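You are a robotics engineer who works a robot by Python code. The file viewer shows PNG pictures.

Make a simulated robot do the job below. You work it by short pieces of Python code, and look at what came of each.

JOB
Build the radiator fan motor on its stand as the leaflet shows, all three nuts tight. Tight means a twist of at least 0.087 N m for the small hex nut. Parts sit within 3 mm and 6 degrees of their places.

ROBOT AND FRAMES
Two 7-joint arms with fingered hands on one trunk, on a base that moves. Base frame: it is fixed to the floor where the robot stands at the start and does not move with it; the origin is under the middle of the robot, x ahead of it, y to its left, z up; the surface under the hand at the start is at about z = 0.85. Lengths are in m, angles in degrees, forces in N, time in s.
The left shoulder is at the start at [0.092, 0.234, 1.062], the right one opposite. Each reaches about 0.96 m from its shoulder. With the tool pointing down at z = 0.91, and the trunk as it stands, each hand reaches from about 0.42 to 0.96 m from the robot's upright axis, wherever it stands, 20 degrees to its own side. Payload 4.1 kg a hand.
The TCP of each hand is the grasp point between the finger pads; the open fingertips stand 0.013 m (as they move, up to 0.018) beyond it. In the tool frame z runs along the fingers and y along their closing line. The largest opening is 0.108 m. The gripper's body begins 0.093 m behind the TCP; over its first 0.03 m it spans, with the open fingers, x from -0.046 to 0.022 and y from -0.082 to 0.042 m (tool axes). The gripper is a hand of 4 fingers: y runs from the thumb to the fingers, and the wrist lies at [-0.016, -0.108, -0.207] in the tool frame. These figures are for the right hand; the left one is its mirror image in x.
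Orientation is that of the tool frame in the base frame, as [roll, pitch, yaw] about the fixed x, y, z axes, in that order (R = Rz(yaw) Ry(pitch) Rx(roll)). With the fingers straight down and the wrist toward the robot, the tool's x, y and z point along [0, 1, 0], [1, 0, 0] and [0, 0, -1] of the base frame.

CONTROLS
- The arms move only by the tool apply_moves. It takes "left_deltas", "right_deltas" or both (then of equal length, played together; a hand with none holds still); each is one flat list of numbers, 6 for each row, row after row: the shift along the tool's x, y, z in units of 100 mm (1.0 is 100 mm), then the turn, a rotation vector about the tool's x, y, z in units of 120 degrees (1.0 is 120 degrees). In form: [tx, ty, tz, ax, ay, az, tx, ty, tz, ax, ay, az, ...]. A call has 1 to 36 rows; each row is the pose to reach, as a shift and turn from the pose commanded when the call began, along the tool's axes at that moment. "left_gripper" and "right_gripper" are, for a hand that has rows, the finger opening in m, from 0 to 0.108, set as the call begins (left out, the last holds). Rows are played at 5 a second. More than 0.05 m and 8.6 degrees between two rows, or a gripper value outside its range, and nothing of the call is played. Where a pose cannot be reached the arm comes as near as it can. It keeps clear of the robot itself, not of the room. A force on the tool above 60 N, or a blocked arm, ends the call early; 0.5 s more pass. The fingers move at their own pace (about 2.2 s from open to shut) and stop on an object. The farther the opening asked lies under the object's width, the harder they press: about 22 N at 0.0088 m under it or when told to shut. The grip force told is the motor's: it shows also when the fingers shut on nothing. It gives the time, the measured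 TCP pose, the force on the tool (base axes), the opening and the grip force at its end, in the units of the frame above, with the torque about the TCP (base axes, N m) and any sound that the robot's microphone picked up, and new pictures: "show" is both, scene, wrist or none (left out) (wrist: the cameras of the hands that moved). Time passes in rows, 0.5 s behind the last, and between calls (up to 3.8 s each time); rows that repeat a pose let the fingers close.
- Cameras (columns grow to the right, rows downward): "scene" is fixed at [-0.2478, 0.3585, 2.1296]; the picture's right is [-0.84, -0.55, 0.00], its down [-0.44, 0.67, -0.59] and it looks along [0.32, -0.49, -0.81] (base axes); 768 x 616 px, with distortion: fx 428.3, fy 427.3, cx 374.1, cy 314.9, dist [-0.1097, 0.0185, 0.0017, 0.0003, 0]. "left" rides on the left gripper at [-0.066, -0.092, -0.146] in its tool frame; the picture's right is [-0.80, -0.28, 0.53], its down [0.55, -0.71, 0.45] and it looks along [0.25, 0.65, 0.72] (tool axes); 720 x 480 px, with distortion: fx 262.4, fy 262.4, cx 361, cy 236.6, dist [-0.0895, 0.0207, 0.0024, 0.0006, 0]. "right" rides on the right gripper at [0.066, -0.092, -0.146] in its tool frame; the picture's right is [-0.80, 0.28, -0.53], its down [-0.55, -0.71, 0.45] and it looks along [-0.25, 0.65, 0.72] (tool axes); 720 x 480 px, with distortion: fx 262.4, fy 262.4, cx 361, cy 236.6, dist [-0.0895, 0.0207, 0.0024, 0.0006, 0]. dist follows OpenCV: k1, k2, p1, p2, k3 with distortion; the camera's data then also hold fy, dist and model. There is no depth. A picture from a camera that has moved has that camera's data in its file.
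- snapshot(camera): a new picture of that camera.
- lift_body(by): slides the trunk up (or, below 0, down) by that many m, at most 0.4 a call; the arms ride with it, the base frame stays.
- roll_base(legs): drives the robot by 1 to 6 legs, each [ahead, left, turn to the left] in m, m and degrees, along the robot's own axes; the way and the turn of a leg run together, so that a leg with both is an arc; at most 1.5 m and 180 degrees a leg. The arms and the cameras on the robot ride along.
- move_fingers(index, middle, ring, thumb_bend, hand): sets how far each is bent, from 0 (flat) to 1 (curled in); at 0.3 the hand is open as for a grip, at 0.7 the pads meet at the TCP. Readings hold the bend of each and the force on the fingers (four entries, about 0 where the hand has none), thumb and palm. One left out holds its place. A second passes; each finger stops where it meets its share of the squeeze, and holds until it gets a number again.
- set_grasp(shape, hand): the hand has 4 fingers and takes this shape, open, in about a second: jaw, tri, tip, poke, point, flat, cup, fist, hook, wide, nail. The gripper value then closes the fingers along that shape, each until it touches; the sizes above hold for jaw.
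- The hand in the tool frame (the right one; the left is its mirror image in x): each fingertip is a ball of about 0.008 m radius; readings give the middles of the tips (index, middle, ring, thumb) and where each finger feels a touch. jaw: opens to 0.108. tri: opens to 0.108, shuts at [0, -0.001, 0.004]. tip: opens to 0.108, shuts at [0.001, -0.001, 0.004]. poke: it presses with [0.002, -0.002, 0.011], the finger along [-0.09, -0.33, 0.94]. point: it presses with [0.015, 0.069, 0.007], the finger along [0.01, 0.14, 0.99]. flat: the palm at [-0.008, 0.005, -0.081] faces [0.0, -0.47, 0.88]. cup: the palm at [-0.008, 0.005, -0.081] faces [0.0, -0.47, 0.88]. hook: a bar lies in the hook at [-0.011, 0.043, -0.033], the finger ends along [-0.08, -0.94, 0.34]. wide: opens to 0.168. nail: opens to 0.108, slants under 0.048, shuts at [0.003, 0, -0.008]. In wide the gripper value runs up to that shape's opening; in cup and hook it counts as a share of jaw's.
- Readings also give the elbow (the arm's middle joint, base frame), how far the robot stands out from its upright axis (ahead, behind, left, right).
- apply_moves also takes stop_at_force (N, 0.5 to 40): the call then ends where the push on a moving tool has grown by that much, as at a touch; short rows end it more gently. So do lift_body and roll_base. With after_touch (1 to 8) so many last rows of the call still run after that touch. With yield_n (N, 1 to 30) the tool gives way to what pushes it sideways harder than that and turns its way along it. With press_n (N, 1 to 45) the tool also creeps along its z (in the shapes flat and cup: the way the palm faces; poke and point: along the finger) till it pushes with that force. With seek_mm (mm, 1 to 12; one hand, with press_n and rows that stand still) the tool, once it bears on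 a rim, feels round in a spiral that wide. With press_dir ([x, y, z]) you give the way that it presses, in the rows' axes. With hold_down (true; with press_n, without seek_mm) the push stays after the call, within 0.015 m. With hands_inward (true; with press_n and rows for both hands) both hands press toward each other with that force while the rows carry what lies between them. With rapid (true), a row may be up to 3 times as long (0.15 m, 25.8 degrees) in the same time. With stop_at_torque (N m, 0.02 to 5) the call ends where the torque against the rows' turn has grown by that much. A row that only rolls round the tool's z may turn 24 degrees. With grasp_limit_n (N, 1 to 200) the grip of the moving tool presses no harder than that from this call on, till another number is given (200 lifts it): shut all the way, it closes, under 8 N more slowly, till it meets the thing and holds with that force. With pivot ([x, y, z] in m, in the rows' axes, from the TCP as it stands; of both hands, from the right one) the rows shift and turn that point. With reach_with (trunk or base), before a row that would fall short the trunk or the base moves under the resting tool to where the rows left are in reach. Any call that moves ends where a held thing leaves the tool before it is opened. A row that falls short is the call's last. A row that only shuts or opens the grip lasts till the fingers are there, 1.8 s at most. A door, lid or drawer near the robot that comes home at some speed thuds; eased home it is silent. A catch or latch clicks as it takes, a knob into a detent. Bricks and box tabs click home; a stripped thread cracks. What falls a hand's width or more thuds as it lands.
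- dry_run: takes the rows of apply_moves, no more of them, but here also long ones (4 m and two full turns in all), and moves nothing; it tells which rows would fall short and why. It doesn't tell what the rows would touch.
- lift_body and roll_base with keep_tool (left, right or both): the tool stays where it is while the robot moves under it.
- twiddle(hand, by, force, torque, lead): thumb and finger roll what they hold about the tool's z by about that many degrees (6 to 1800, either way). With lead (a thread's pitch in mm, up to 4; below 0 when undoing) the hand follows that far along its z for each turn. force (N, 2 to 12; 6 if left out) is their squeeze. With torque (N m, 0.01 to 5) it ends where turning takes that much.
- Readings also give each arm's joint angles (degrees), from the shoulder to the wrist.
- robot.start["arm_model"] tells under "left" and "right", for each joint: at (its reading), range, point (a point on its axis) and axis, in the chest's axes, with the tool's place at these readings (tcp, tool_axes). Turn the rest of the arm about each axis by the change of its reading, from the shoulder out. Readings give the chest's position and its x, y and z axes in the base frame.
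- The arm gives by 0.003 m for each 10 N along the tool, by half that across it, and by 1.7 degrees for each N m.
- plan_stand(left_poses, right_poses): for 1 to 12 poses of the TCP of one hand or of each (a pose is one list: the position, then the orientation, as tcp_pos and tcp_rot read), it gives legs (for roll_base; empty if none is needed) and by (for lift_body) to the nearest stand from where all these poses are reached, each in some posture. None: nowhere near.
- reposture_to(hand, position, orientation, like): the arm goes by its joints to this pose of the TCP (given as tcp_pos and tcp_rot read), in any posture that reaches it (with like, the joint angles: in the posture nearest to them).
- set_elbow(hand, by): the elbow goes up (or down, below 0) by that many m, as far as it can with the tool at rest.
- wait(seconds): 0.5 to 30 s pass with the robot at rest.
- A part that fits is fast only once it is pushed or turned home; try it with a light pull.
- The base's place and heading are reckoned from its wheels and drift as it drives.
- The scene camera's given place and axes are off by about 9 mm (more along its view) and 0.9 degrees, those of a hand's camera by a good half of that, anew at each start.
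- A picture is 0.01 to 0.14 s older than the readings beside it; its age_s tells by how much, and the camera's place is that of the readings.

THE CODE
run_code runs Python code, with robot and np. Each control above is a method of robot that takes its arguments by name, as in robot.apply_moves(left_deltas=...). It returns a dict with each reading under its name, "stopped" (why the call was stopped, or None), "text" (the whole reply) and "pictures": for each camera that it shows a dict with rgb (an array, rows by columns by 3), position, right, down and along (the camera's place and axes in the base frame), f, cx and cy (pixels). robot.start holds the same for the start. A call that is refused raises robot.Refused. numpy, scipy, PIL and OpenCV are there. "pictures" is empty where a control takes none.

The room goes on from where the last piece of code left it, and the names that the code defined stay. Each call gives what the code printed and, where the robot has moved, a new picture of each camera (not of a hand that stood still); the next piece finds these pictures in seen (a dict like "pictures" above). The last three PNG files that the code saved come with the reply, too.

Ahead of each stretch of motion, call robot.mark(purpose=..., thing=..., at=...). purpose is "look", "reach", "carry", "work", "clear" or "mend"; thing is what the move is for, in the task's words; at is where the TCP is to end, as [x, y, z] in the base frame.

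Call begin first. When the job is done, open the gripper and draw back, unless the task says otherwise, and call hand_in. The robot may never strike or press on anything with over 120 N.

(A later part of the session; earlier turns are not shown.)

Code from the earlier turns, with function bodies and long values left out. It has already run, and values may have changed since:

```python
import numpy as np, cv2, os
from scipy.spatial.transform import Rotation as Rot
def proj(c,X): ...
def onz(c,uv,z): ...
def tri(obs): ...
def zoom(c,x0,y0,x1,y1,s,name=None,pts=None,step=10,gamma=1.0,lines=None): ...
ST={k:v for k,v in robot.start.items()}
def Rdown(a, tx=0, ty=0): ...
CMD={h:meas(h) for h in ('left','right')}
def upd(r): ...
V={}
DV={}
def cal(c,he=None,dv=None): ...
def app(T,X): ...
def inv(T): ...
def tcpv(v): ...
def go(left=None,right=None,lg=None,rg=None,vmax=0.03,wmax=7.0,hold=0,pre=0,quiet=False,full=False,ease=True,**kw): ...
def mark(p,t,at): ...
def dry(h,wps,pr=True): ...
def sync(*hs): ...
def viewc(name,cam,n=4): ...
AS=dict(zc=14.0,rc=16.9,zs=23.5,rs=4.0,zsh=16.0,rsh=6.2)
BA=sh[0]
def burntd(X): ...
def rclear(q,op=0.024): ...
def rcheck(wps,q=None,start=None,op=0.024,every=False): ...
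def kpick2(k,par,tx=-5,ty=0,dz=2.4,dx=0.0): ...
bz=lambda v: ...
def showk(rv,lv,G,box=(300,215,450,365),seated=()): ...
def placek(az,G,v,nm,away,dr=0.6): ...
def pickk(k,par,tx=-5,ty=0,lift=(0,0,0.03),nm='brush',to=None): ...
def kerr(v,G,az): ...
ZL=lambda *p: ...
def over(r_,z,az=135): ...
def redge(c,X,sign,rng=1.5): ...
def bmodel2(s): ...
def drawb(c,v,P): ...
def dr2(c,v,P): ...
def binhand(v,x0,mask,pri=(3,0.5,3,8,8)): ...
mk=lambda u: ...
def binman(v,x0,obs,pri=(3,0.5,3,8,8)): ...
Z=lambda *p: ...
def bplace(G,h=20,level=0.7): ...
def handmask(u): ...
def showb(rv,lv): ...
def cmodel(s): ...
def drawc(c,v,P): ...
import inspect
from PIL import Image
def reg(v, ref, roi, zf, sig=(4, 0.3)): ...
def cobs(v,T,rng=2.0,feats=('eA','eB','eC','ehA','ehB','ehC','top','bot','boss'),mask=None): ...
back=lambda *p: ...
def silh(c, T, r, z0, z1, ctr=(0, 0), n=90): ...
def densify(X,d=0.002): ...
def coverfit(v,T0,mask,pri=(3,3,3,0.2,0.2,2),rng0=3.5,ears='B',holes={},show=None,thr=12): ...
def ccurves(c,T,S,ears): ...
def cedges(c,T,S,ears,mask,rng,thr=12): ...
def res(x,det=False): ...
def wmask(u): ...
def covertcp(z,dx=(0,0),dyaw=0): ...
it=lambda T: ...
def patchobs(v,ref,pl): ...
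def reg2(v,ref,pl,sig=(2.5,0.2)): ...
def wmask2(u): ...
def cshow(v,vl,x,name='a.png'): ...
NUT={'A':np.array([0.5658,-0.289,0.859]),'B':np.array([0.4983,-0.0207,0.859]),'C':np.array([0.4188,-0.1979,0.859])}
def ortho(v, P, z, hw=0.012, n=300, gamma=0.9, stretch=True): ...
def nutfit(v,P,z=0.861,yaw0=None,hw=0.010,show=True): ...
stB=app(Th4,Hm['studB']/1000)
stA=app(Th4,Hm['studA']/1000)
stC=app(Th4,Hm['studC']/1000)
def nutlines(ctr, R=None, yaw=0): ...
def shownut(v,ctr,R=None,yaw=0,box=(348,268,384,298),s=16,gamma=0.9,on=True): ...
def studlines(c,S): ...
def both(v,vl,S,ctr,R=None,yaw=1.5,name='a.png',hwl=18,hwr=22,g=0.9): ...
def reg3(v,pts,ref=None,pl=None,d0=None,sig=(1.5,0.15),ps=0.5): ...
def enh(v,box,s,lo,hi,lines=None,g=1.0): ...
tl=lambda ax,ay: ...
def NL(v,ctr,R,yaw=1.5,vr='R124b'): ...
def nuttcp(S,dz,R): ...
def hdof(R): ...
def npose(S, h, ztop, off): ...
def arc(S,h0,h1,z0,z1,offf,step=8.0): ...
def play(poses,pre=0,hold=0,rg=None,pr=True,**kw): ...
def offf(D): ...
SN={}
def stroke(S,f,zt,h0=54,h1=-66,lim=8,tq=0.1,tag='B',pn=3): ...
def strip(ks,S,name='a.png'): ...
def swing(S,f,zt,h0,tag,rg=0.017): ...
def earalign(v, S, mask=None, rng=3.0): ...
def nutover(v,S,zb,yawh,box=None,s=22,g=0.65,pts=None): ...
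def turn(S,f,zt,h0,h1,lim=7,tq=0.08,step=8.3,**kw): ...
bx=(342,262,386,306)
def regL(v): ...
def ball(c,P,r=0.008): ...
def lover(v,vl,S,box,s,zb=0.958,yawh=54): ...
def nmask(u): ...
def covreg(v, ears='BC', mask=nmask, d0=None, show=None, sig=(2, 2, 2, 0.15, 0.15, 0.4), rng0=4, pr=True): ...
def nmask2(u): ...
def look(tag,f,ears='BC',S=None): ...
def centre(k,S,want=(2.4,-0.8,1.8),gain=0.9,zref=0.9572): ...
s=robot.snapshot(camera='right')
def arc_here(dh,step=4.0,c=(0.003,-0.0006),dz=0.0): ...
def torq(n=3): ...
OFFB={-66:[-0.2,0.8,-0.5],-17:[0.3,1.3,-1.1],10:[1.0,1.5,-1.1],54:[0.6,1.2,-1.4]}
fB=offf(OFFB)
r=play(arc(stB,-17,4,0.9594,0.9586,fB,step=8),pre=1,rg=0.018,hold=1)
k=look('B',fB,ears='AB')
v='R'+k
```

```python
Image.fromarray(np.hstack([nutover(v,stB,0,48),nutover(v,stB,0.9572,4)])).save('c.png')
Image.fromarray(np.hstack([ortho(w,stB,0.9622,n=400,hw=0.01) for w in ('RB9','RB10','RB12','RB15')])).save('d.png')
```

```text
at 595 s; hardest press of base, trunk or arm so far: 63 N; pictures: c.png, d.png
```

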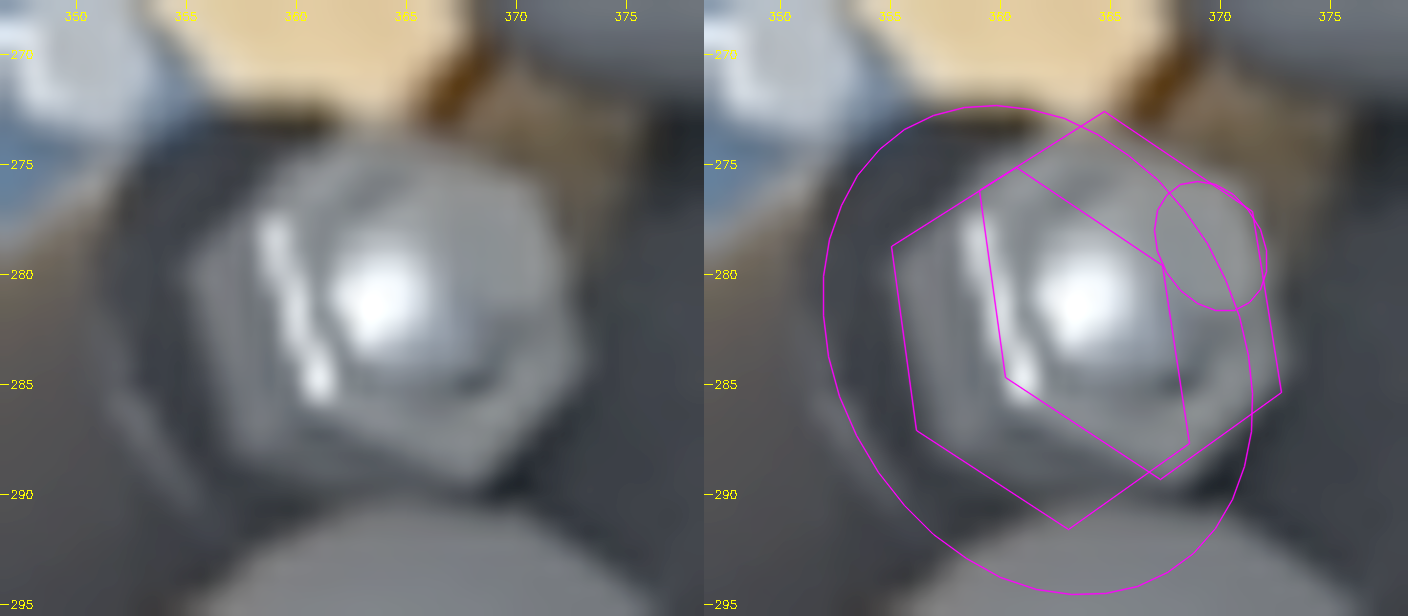

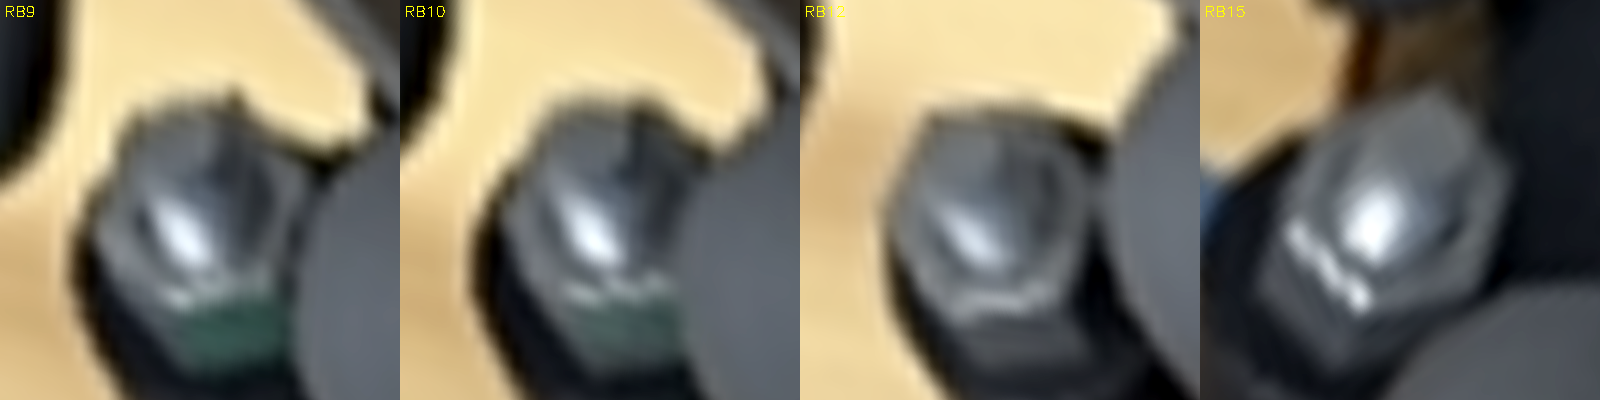

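```python
r=play([npose(stB,10,0.9588,fB(10)),npose(stB,16,0.9588,fB(16))],hold=1)
k=look('B',fB,ears='AB')
r=play([CMD['right']],hold=3,rg=0,grasp_limit_n=9);print(r['right_finger forces'],r['right_force'])
k=look('B',fB,ears='AB')
for i in range(4):
    r=play(arc_here(-10,3.4),press_n=6,stop_at_torque=0.13);sync('right');print('  cmdz %.4f'%CMD['right'][0][2],r['right_finger forces']);t=torq(2)
    if r['stopped'] or abs(t)>0.11 or max(r['right_finger forces'])<2: break
k=look('B',fB,ears='AB')
Image.fromarray(np.hstack([enh('R'+w,bx,14,0,220) for w in SN['B'][-3:]])).save('b.png')
```

```text
t 596.2 hd 15.9 z 0.9593 op 0.0179 g 0.0 F [0.3, 0.0, -0.5] T [0.01, 0.0, 0.0] tips [[2.5, 16.4, -6.5], [1.7, -17.1, -9.5]] touch []  
n42 0.00/0.21; n31 -0.20/0.19; n30 0.08/0.32; n24 -0.06/0.26; 
 RB16 [ 0.02 -0.46 -2.25 -0.12 -0.08  0.49] sd z 0.27 true z 0.9577 meas 0.9593 ear top in tool [[4.6, 0.7, 0.5]]
t 598.3 hd 15.8 z 0.9608 op 0.0002 g 8.5 F [0.23, -0.76, 1.81] T [-0.01, 0.01, -0.04] tips [[4.3, 9.0, -6.8], [2.4, -9.3, -8.3]] touch [[1.6, 7.0, -0.3], [2.8, -4.5, 0.0]]  
[9.7, 0.0, 0.0, 0.0, 8.4, 0.1] [1.2, -0.6, 2.9]
n43 -0.00/0.18; n31 -0.29/0.14; n29 0.11/0.32; n25 -0.05/0.26; 
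 RB17 [ 1.46 -0.49 -1.23 -0.09 -0.07 -0.15] sd z 0.27 true z 0.9587 meas 0.9608 ear top in tool [[5.0, -0.8, 1.5]]
t 599.4 hd 6.1 z 0.9617 op 0.0018 g 8.8 F [0.4, -1.1, 4.5] T [-0.05, 0.05, 0.02] tips [[3.7, 6.0, -9.2], [2.8, -7.2, -9.7]] touch [[4.2, 3.4, -0.7], [4.1, -1.1, -2.6]]  
  cmdz 0.9580 [2.3, 0.0, 0.0, 0.1, 3.6, 0.1]
Tz [0.02, 0.0, -0.03] mean -0.003 F [-0.06, -1.0, 8.08] ff [9.8, 0.1, 0.0, 0.0, 8.7, 0.0]
t 601.5 hd -4.2 z 0.9604 op 0.0001 g 8.9 F [-1.1, -0.9, 7.4] T [0.04, 0.01, 0.02] tips [[3.7, 6.0, -9.2], [3.4, -6.0, -9.9]] touch [[4.5, 3.3, -2.3], [4.3, -3.2, -2.3]]  
  cmdz 0.9600 [10.1, 0.0, 0.1, 0.1, 7.9, 0.0]
Tz [0.02, -0.03, 0.0] mean -0.003 F [-0.02, -1.8, 6.96] ff [9.9, 0.0, 0.1, 0.1, 7.9, 0.1]
t 603.6 hd -13.8 z 0.9622 op 0.0010 g 9.1 F [1.4, -2.2, 6.3] T [0.04, -0.04, 0.02] tips [[3.7, 6.0, -9.2], [2.7, -6.9, -9.8]] touch [[5.7, 1.9, -2.8], [4.8, -3.2, -2.3]]  
  cmdz 0.9600 [12.1, 0.0, 0.1, 0.0, 7.9, 0.0]
Tz [0.02, 0.04, 0.01] mean 0.023 F [0.0, -1.2, 7.04] ff [12.0, 0.1, 0.0, 0.0, 8.6, 0.2]
t 605.6 hd -23.8 z 0.9617 op 0.0010 g 8.7 F [-0.3, -3.1, 5.8] T [0.08, -0.02, 0.05] tips [[3.7, 6.0, -9.2], [1.7, -7.3, -10.3]] touch [[6.5, 2.3, -2.1], [5.0, -3.2, -1.3]]  
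  cmdz 0.9600 [11.1, 0.1, 0.0, 0.0, 9.2, 0.1]
Tz [0.05, 0.04, 0.01] mean 0.033 F [-0.33, -2.42, 5.38] ff [10.6, 0.0, 0.0, 0.0, 8.9, 0.0]
n14 0.19/0.45; n20 -0.19/0.14; n23 -0.08/0.24; n17 0.02/0.28; 
 RB18 [ 0.43 -0.59  0.35  0.09 -0.01  0.07] sd z 0.37 true z 0.9604 meas 0.9618 ear top in tool [[5.6, -1.8, 3.2]]
at 607 s; hardest press of base, trunk or arm so far: 63 N; pictures: scene, right, b.png
```

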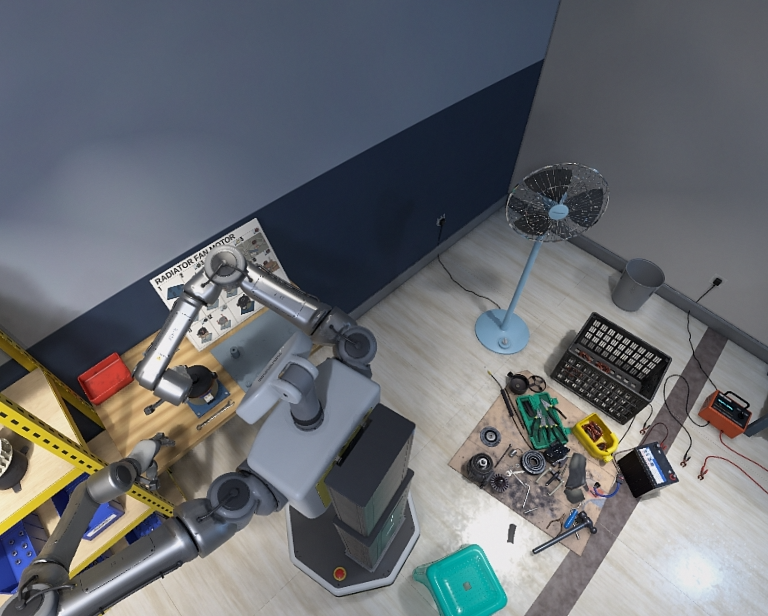

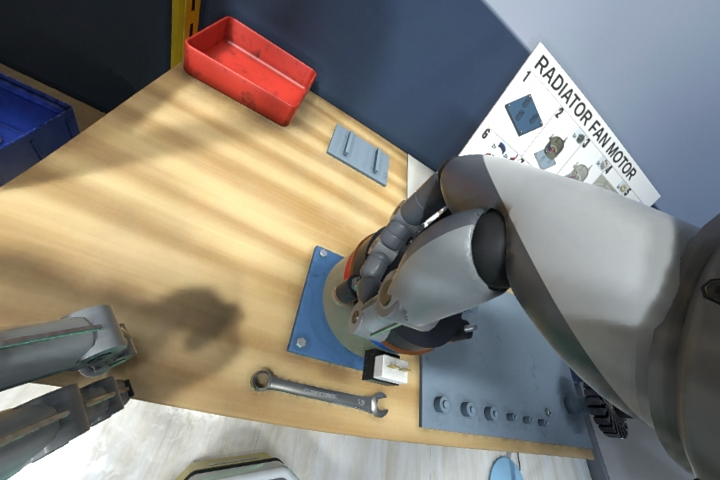

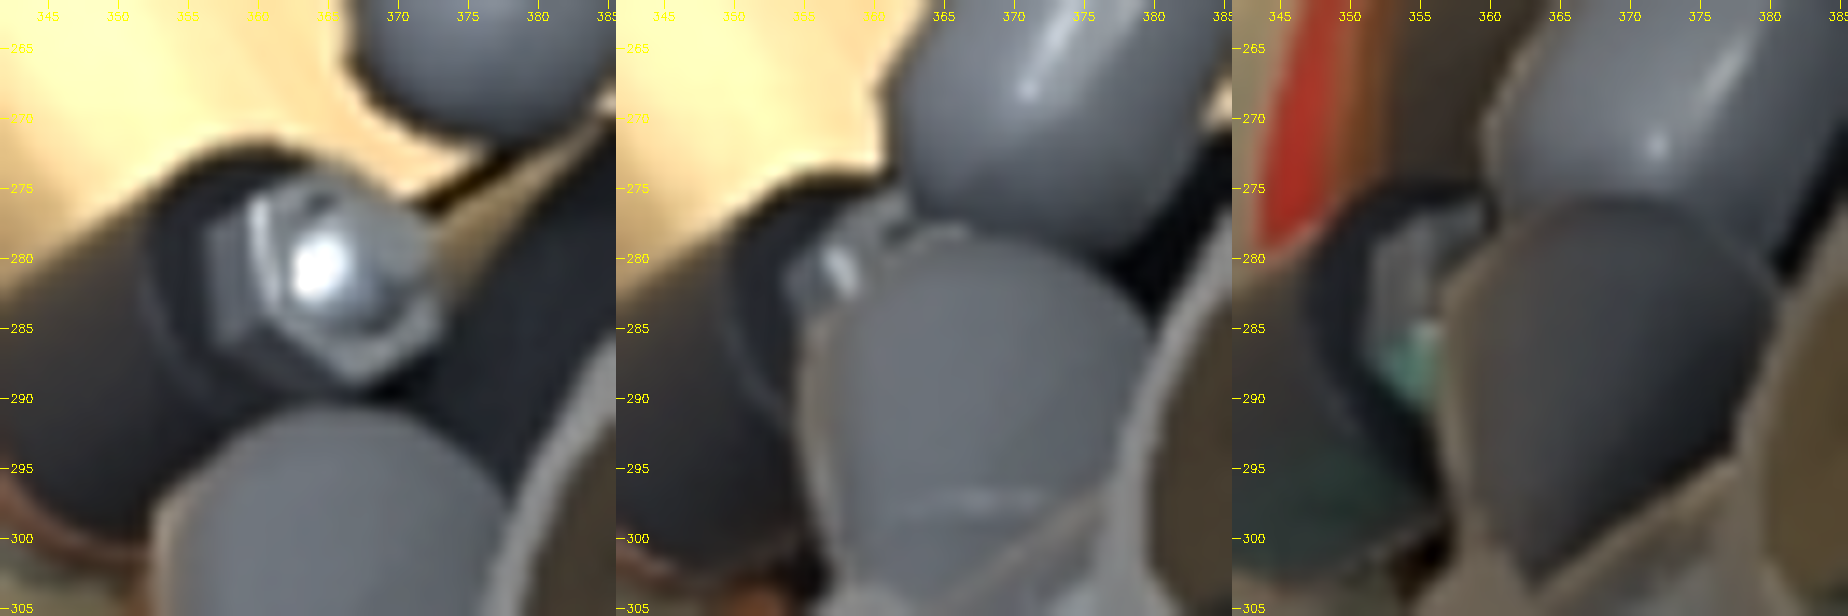

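```python
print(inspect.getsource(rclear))
for k_,hs_ in (('C',(44,34,24,14,-16,-26,-36)),('A',(34,24,-16,-26,-36))):
    for h in hs_:
        R=Rdown(h);p=np.r_[NUT[k_][:2],0.856]-0.0025*R[:,0]
        wps=[(CMD['right'][0]+[0,0,0.04],CMD['right'][1]),((0.53,0.05,1.0),Rdown(h/2)),(p+[0,0.02,0.13],R),(p+[0,0,0.05],R),(p,R)]
        print(k_,h,end=' ');rcheck(wps,op=0.021);print('    ',dry('right',wps,False)[:150])
```

```text
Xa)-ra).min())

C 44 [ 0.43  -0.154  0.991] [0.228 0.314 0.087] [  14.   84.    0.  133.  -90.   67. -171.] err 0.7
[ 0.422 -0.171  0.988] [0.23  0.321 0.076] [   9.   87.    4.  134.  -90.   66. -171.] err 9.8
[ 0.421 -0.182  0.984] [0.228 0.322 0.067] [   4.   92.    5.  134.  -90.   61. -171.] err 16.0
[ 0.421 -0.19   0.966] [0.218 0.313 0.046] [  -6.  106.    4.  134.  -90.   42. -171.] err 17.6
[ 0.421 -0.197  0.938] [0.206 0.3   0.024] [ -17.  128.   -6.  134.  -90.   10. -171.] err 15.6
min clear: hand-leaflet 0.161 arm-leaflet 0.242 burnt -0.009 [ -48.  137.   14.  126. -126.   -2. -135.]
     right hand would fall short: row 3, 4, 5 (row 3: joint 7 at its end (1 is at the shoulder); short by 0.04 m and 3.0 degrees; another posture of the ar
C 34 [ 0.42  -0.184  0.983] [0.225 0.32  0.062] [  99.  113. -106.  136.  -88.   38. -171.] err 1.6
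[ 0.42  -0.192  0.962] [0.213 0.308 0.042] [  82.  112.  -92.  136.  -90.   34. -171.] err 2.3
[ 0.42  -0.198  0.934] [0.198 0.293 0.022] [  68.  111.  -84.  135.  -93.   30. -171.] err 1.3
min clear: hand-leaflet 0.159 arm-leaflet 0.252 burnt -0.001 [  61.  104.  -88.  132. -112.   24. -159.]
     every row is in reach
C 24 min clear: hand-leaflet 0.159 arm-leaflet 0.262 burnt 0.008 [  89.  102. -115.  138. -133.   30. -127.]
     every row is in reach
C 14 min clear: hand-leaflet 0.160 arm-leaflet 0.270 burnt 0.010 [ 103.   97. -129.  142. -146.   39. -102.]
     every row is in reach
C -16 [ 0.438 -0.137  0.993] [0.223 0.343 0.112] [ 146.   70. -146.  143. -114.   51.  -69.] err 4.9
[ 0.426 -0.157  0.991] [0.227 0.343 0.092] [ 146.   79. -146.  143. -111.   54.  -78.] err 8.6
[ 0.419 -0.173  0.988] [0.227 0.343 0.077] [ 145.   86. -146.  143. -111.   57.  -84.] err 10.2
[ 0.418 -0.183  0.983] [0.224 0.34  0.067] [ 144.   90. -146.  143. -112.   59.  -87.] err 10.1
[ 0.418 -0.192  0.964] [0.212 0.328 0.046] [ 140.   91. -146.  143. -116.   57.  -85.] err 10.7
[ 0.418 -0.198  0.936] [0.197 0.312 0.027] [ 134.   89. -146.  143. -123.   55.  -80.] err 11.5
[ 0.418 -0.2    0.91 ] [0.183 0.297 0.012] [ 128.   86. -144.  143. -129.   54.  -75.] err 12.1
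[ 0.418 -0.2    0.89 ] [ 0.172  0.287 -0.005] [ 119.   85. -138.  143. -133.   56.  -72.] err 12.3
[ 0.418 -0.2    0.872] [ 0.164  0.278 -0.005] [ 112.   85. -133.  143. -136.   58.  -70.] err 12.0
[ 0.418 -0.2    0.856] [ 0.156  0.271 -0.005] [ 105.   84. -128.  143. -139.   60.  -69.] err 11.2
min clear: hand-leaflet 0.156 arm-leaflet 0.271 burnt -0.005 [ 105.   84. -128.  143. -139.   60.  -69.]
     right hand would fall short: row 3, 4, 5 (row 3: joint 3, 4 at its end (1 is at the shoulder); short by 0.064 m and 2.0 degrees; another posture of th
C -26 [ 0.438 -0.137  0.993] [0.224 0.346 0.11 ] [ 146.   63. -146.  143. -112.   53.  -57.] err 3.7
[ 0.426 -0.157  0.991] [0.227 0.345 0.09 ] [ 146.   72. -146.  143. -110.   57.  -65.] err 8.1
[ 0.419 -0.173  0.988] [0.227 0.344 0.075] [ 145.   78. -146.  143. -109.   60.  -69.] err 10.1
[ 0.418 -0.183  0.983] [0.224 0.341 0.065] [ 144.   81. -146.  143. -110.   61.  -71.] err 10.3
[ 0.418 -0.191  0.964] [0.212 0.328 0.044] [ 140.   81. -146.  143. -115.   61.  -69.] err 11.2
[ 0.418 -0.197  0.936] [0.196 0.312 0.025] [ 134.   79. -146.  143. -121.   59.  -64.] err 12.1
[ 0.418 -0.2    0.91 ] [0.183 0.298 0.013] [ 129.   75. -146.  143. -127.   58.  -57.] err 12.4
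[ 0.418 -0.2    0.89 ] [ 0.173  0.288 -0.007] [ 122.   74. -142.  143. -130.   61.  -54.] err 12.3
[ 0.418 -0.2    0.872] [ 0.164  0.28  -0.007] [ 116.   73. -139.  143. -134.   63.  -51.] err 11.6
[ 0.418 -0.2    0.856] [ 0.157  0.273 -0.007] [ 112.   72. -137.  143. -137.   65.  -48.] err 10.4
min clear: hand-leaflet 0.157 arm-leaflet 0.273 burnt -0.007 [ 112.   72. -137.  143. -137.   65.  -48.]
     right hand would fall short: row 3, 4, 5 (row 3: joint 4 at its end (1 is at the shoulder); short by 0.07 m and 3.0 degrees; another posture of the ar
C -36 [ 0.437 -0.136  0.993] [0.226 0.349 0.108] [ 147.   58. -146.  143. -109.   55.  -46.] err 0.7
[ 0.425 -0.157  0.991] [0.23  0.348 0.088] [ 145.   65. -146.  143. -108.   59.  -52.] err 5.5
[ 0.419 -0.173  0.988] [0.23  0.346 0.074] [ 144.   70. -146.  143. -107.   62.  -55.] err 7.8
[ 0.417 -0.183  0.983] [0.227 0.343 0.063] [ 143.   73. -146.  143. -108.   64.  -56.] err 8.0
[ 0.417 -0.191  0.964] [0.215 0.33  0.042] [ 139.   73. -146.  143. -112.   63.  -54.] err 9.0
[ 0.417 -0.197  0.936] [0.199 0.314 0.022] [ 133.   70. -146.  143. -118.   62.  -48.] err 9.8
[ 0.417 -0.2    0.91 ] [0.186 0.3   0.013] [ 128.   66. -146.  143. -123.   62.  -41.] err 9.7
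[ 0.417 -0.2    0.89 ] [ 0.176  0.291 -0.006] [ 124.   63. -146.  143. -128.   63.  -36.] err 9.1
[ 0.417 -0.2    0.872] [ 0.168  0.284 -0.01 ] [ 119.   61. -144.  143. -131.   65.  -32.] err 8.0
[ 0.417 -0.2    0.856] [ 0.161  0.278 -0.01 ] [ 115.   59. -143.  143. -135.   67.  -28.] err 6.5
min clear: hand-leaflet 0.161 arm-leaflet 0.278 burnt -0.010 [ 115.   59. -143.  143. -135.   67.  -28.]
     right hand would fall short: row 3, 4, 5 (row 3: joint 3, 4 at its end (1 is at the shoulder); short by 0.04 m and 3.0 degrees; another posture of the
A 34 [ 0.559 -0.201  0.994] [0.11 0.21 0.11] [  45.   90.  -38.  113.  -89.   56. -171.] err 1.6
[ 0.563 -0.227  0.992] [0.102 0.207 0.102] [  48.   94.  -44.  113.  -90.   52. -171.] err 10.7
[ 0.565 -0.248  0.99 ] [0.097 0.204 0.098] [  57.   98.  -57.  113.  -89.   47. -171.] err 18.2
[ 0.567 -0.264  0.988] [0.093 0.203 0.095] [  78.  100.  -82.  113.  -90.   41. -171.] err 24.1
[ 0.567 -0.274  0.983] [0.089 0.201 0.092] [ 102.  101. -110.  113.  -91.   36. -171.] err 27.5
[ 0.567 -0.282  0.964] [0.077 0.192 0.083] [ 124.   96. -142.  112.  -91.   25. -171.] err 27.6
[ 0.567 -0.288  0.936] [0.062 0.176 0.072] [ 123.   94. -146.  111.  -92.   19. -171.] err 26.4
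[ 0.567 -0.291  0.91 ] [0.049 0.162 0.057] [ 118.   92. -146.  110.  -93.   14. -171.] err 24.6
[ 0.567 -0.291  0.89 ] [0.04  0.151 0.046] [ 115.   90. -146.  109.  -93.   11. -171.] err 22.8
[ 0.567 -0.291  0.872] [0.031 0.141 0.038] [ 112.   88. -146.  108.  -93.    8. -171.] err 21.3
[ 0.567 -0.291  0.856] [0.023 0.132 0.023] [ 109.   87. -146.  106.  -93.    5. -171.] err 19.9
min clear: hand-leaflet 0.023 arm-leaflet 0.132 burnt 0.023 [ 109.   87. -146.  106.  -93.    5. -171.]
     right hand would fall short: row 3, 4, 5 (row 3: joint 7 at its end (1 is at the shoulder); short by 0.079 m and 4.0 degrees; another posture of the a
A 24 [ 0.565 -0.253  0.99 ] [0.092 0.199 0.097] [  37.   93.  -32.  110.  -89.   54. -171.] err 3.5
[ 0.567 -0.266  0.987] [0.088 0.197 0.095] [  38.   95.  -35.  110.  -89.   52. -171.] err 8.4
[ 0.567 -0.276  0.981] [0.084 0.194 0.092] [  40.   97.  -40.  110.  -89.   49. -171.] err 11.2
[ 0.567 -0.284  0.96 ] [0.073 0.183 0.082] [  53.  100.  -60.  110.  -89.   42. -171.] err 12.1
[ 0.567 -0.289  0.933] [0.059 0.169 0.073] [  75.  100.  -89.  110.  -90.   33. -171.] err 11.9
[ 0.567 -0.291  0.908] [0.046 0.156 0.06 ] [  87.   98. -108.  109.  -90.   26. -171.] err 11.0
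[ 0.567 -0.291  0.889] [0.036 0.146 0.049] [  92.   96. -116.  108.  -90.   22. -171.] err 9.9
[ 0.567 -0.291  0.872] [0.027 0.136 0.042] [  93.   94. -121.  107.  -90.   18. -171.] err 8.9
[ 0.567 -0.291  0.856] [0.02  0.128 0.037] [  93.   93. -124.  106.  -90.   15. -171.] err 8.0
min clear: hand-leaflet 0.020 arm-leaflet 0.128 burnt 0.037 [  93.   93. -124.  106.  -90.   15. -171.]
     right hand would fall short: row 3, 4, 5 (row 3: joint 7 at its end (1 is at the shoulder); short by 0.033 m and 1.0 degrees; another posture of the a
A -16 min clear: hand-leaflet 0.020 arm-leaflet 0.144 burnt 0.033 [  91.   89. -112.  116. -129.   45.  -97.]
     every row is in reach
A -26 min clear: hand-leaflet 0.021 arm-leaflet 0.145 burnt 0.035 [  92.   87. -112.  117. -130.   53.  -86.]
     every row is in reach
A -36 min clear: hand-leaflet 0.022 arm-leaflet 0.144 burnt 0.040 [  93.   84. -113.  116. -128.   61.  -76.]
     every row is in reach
at 607 s; hardest press of base, trunk or arm so far: 63 N; pictures: scene
```

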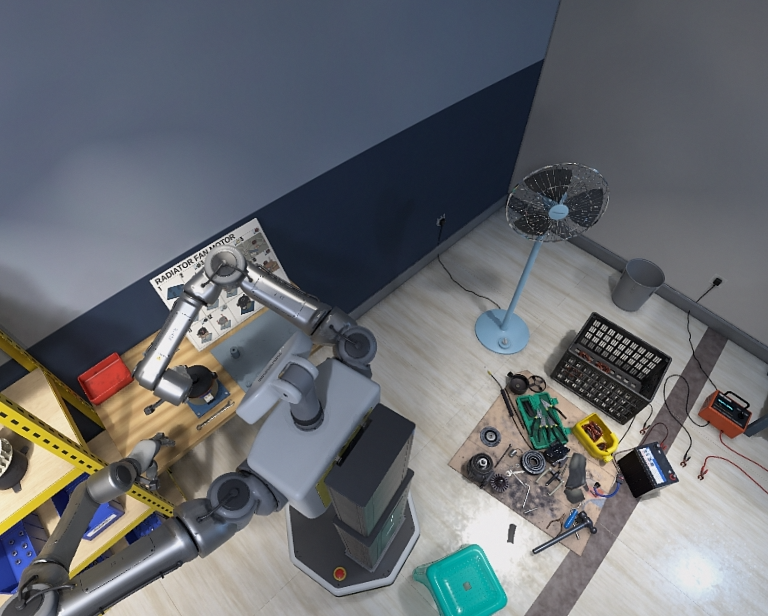

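```python
print(BA)
for v_ in ('R40','R39','R80','R91','R87'):
    print(v_,np.round(tcpv(v_)[0],3),round(hdof(tcpv(v_)[1]),1))
Image.fromarray(np.vstack([np.hstack([V['R40']['rgb'],V['R39']['rgb']]),np.hstack([V['R87']['rgb'],V['LB16']['rgb']])])).save('a.png')
```

```text
[ 0.4192 -0.2809  0.9524]
R40 [ 0.474 -0.183  0.885] 6.4
R39 [ 0.471 -0.178  0.907] 5.4
R80 [ 0.472 -0.096  0.89 ] 76.6
R91 [ 0.491 -0.221  0.897] 168.2
R87 [ 0.52  -0.264  0.897] -166.9
at 607 s; hardest press of base, trunk or arm so far: 63 N; pictures: a.png
```

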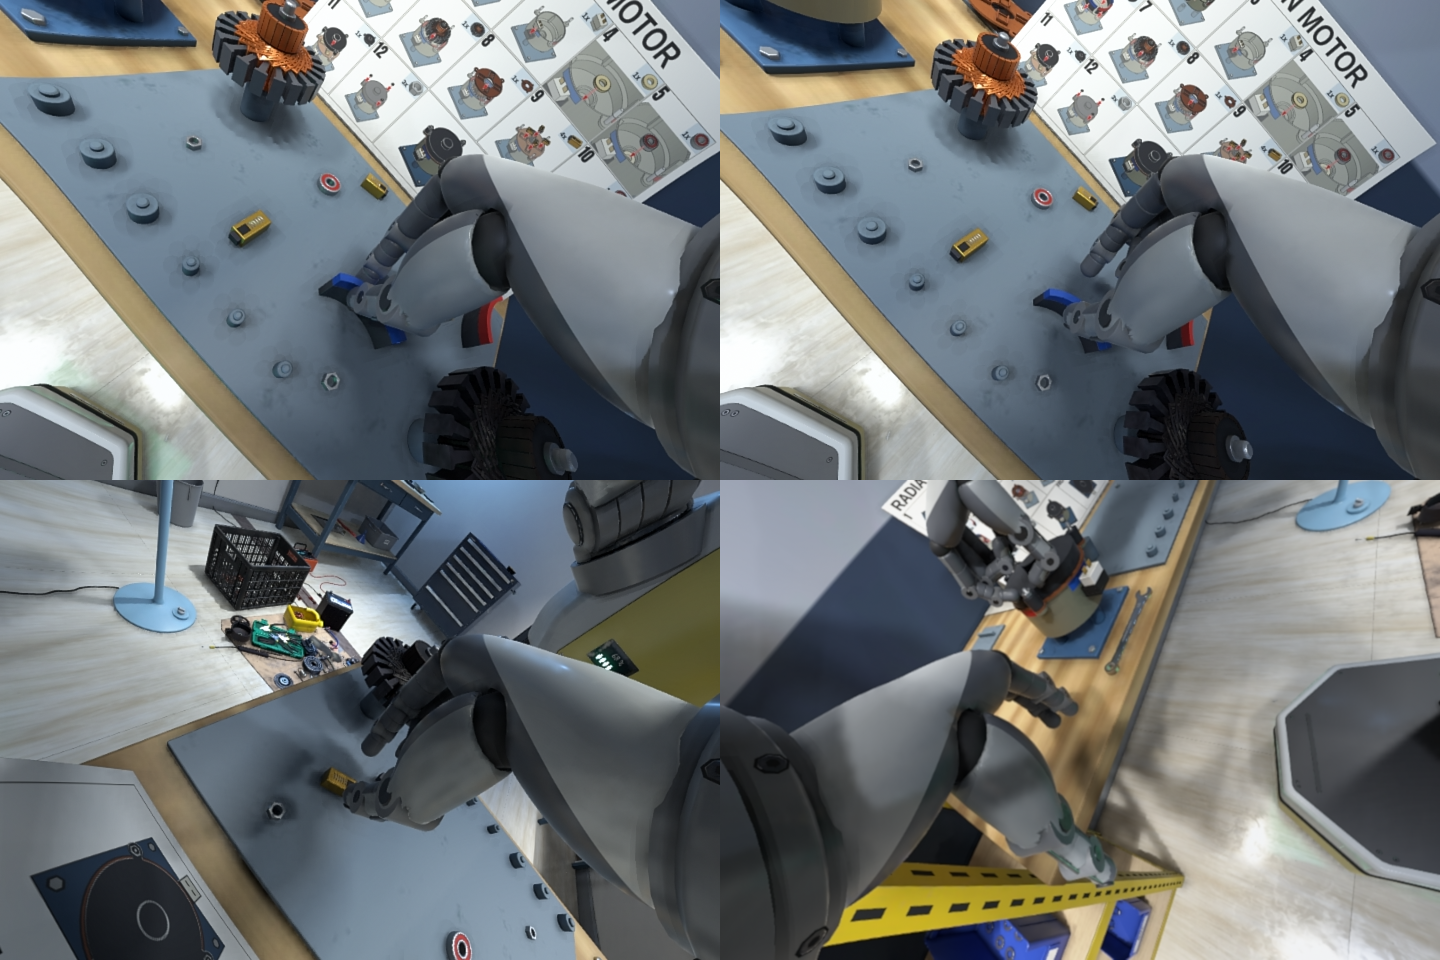

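```python
c=cal('R40');PEG=[onz(c,u,0.866) for u in ((285,369),(237,316),(192,264))];print(np.round(PEG,4))
for P in PEG: d=P[:2]-NUT['C'][:2];print(np.round(np.hypot(*d),4),np.round(np.degrees(np.arctan2(d[1],d[0]))))
Q_,y_=nutfit('R40',NUT['C'],yaw0=34);Q_,y_=nutfit('R39',NUT['C'],yaw0=34);Q_,y_=nutfit('R63',NUT['C'],yaw0=34)
for v_ in ('R91','R92','R87','R88'): nutfit(v_,NUT['A'],yaw0=34)
# side outline of the hand in the nail shape, from the left camera
Image.fromarray(np.hstack([zoom(V['LB16'],200,0,400,160,5,gamma=0.7),zoom(V['L127'],290,0,430,200,4,gamma=0.7)])).save('a.png')
```

```text
[[ 0.408  -0.1671  0.866 ]
 [ 0.4167 -0.128   0.866 ]
 [ 0.425  -0.0902  0.866 ]]
0.0327 109.0
0.07 92.0
0.1079 87.0
R40 nut [ 0.4179 -0.1978  0.861 ] flat normal 36.7 score 0.87
R39 nut [ 0.4174 -0.197   0.861 ] flat normal 36.3 score 0.89
R63 nut [ 0.4178 -0.1965  0.861 ] flat normal 36.2 score 0.86
R91 nut [ 0.5662 -0.2897  0.861 ] flat normal 34.1 score 0.87
R92 nut [ 0.5661 -0.2894  0.861 ] flat normal 33.4 score 0.88
R87 nut [ 0.5667 -0.2895  0.861 ] flat normal 33.2 score 0.82
R88 nut [ 0.566  -0.2908  0.861 ] flat normal 33.7 score 0.89
at 607 s; hardest press of base, trunk or arm so far: 63 N; pictures: a.png
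```

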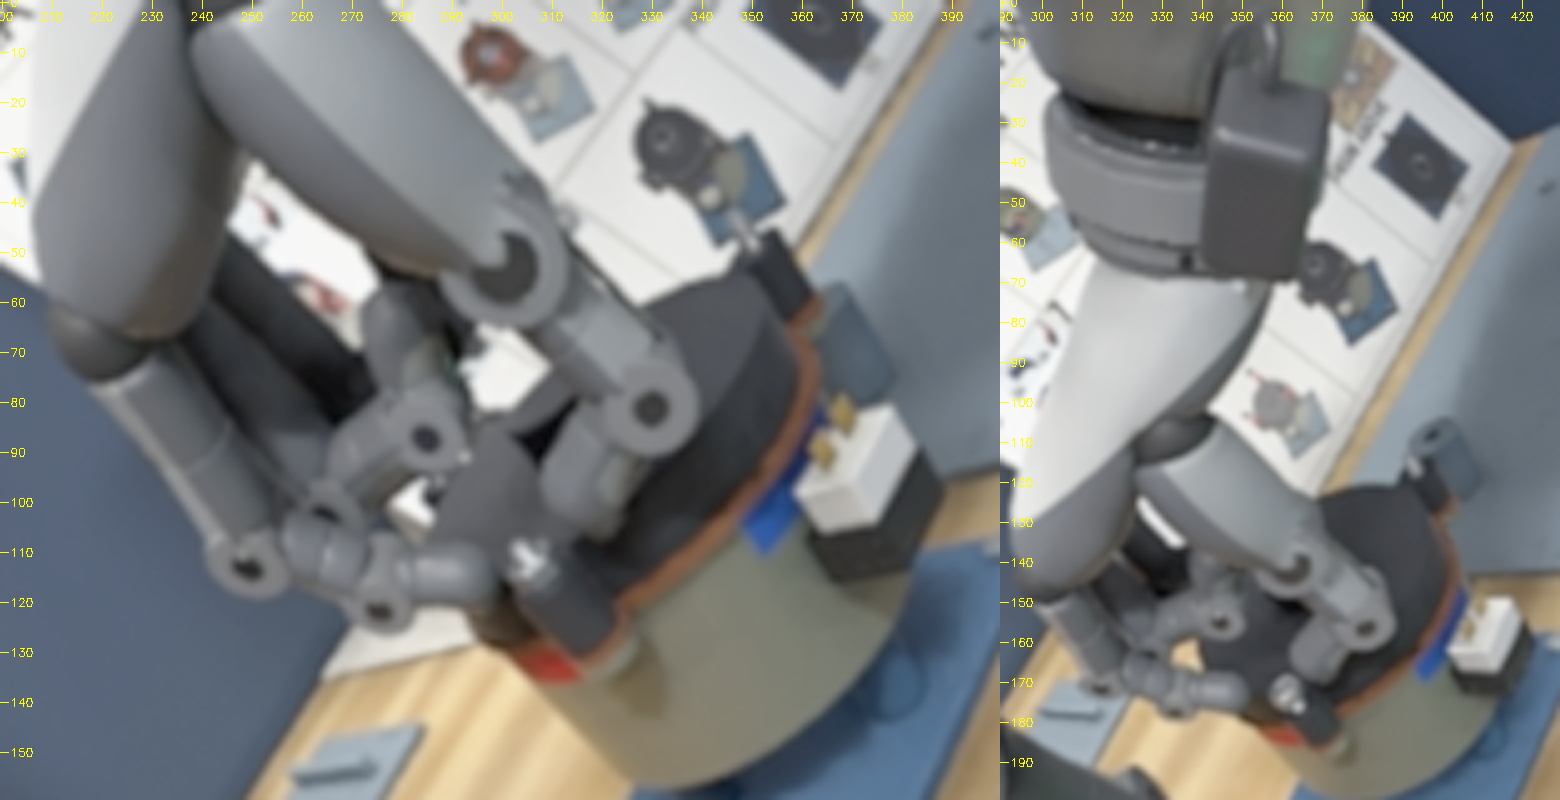

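```python
Image.fromarray(np.hstack([zoom(V['RB16'],335,205,435,365,6,gamma=0.7),zoom(V['LB16'],235,30,355,190,6,gamma=0.7)])).save('a.png')
print(AS if 'AS' in globals() else None)
for nm,S in (('C',stC),('A',stA)):
    q=np.array(ST['right_joint angles'],float);hs_=list(range(-20,-121,-20))
    for hs_ in (list(range(-15,-121,-15)),list(range(-15,91,15))):
        print(nm,hs_,dry('right',[(CMD['right'][0]+[0,0,0.03],CMD['right'][1]),(S+[0,0,0.03],Rdown(-15))]+[(S+[0,0,-0.007],Rdown(h)) for h in hs_],False)[:170])
```

```text
{'zc': np.float64(13.350559128958716), 'rc': np.float64(16.84997009584673), 'zs': np.float64(22.892869997161107), 'rs': np.float64(3.591900783963984), 'zsh': np.float64(15.807128125265375), 'rsh': np.float64(6.099543607411394)}
C [-15, -30, -45, -60, -75, -90, -105, -120] every row is in reach
C [-15, 0, 15, 30, 45, 60, 75, 90] right hand would fall short: row 9, 10 (row 9: joint 7 at its end (1 is at the shoulder); short by 0.0 m and 16.0 degrees; another posture of the arm reaches the last pos
A [-15, -30, -45, -60, -75, -90, -105, -120] every row is in reach
A [-15, 0, 15, 30, 45, 60, 75, 90] every row is in reach
at 607 s; hardest press of base, trunk or arm so far: 63 N; pictures: scene, a.png
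```

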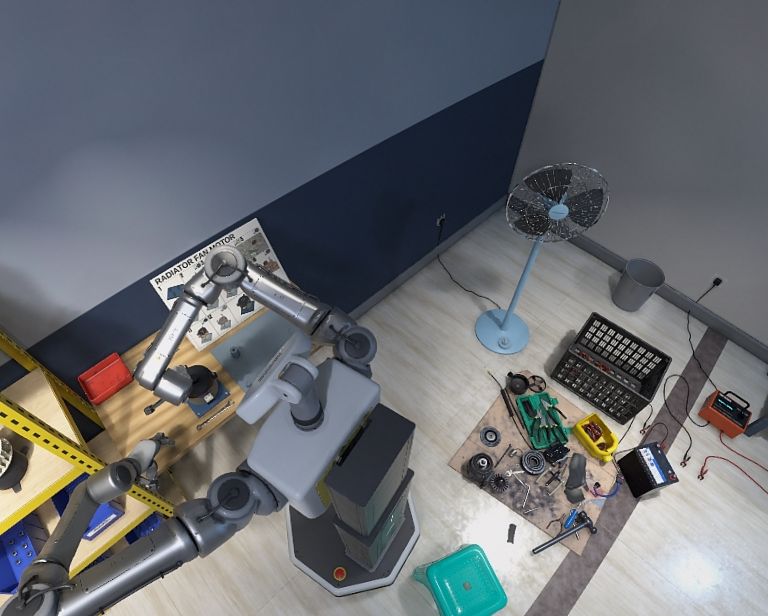

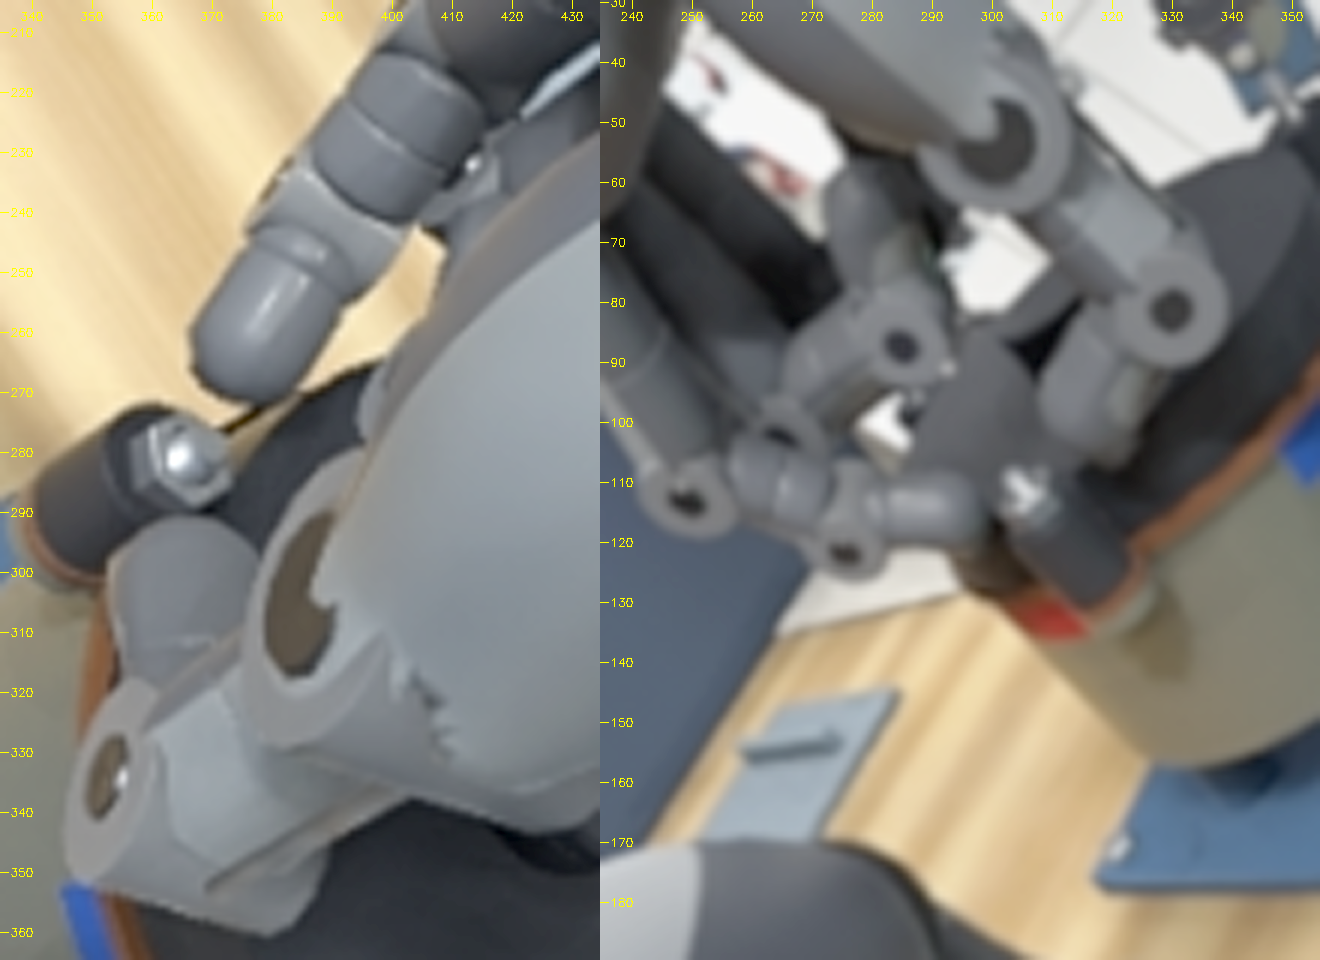

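```python
def lmask(u): return (u[:,0]>326)|((u[:,1]>118)&(u[:,0]>303))
covreg('LB10',ears='AB',mask=lambda u:((u[:,0]>333)|((u[:,1]>120)&(u[:,0]>303))),d0=DV['L129'],sig=(2,2,2,0.1,0.1,0.15),show=((270,30,390,140),8,'a.png'),rng0=2.5)
DVL=DV['LB10'].copy();DV['L129']=DVL.copy();DV['LB16']=DVL.copy()
t=tcpv('RB16')
for nm,ur,ul in (('thumb IP',(352.7,333.6),(329.8,81.3)),('thumb MCP',(385,303.5),(301,53.5)),('index DIP',(379.3,236),(275.3,121.3))):
    X,e=tri([(cal('RB16'),ur),(cal('LB16'),ul)]);print(nm,np.round(app(inv(t),X)*1000,1),e,'mm/px',np.round(np.linalg.norm(X-cal('LB16')['position'])/0.2624,2))
```

```text
n8 0.00/0.08; n45 0.17/0.42; n14 -0.03/0.09; 
 LB10 [-1.9   2.41  0.48 -0.03 -0.21  0.04] sd z 0.76 true z 0.9205 meas 0.9212 ear top in tool []
thumb IP [  7.6 -41.1 -17.8] [array([-0.1,  0.3]), array([-0.2,  0.1])] mm/px 1.1
thumb MCP [ 14.9 -37.7 -53.9] [array([-0. ,  0.2]), array([-0.1,  0. ])] mm/px 1.04
index DIP [ 11.   31.  -17.2] [array([ 0.7, -1.6]), array([ 1.1, -0. ])] mm/px 1.2
at 607 s; hardest press of base, trunk or arm so far: 63 N; pictures: a.png
```

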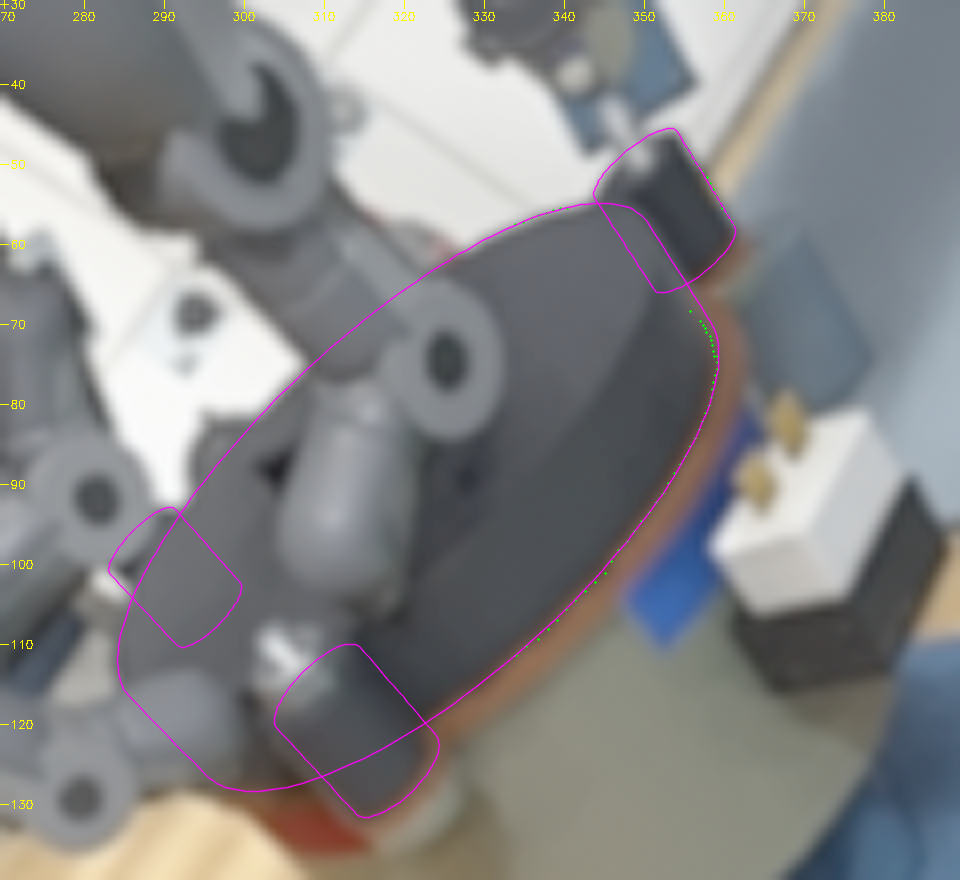

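```python
p0,R0=CMD['right'];Rn=Rdown(-26);NUT['A'][:2]=[0.5662,-0.2897];NUT['C'][:2]=[0.4178,-0.1972]
offm=np.array([0.0005,0.0015,0]);pn=np.r_[NUT['A'][:2],0.856]-0.002*Rn[:,0]-offm
wps=[(p0+[0,0,0.025],R0),((0.54,0.13,1.005),R0),((0.545,-0.08,0.985),Rn),((0.558,-0.25,0.935),Rn),(pn+[0,0,0.045],Rn),(pn+[0,0,0.02],Rn)]
dry('right',wps);rcheck(wps,op=0.021)
mark('reach','small hex nut',pn)
r=go(right=wps,rg=0.021,grasp_limit_n=5,pre=1,vmax=0.025,hold=1,full=True)
viewc('R140','right',8);viewc('L140','left',8);DV['L140']=DVL.copy();Q,ya=nutfit('R140',NUT['A'],yaw0=34)
print('in tool',np.round(app(inv(tcpv('R140')),Q)*1000,1))
zoom(V['R140'],320,250,420,370,6,'a.png',pts=[proj(cal('R140'),Q)],gamma=0.7);zoom(V['L140'],270,30,390,140,8,'b.png',gamma=0.7);
```

```text
every row is in reach
min clear: hand-leaflet 0.030 arm-leaflet 0.154 burnt 0.040 [  96.   88. -114.  117. -127.   53.  -88.]
t 615.3 stopped: None
  > right joints allow a turn about the tool's z of: [300.0, -30.0]
  > hardest press of base, trunk or arm so far: 63 N
  > stops so far: 1
right [0.5637, -0.2925, 0.8753] [179.9, 0.1, 64.2] F [-0.2, 0.7, 0.2] T [0.04, 0.02, 0.01] open 0.0213 grip 0.1
   tips [[0.0022, 0.0195, -0.0081], [-0.0087, -0.0036, -0.0511], [-0.0268, -0.0078, -0.0601], [0.0002, -0.019, -0.0088]] ff [0.0, 0.0, 0.1, 0.0, 0.1, 0.0] bend [0.71, 0.93, 0.95, 0.29] 
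   q [96.2, 89.0, -113.8, 118.1, -127.2, 54.2, -88.4] elbow [0.2684, -0.4519, 1.2814]
   meas-cmd mm [-1.1  0.5 -0.7] deg [-0.13 -0.05  0.2 ] meanF None touch None
R140 nut [ 0.5658 -0.2905  0.861 ] flat normal 34.5 score 0.67
in tool [ 2.6 -0.2 15. ]
at 615 s; hardest press of base, trunk or arm so far: 63 N; pictures: scene, right, a.png, b.png
```

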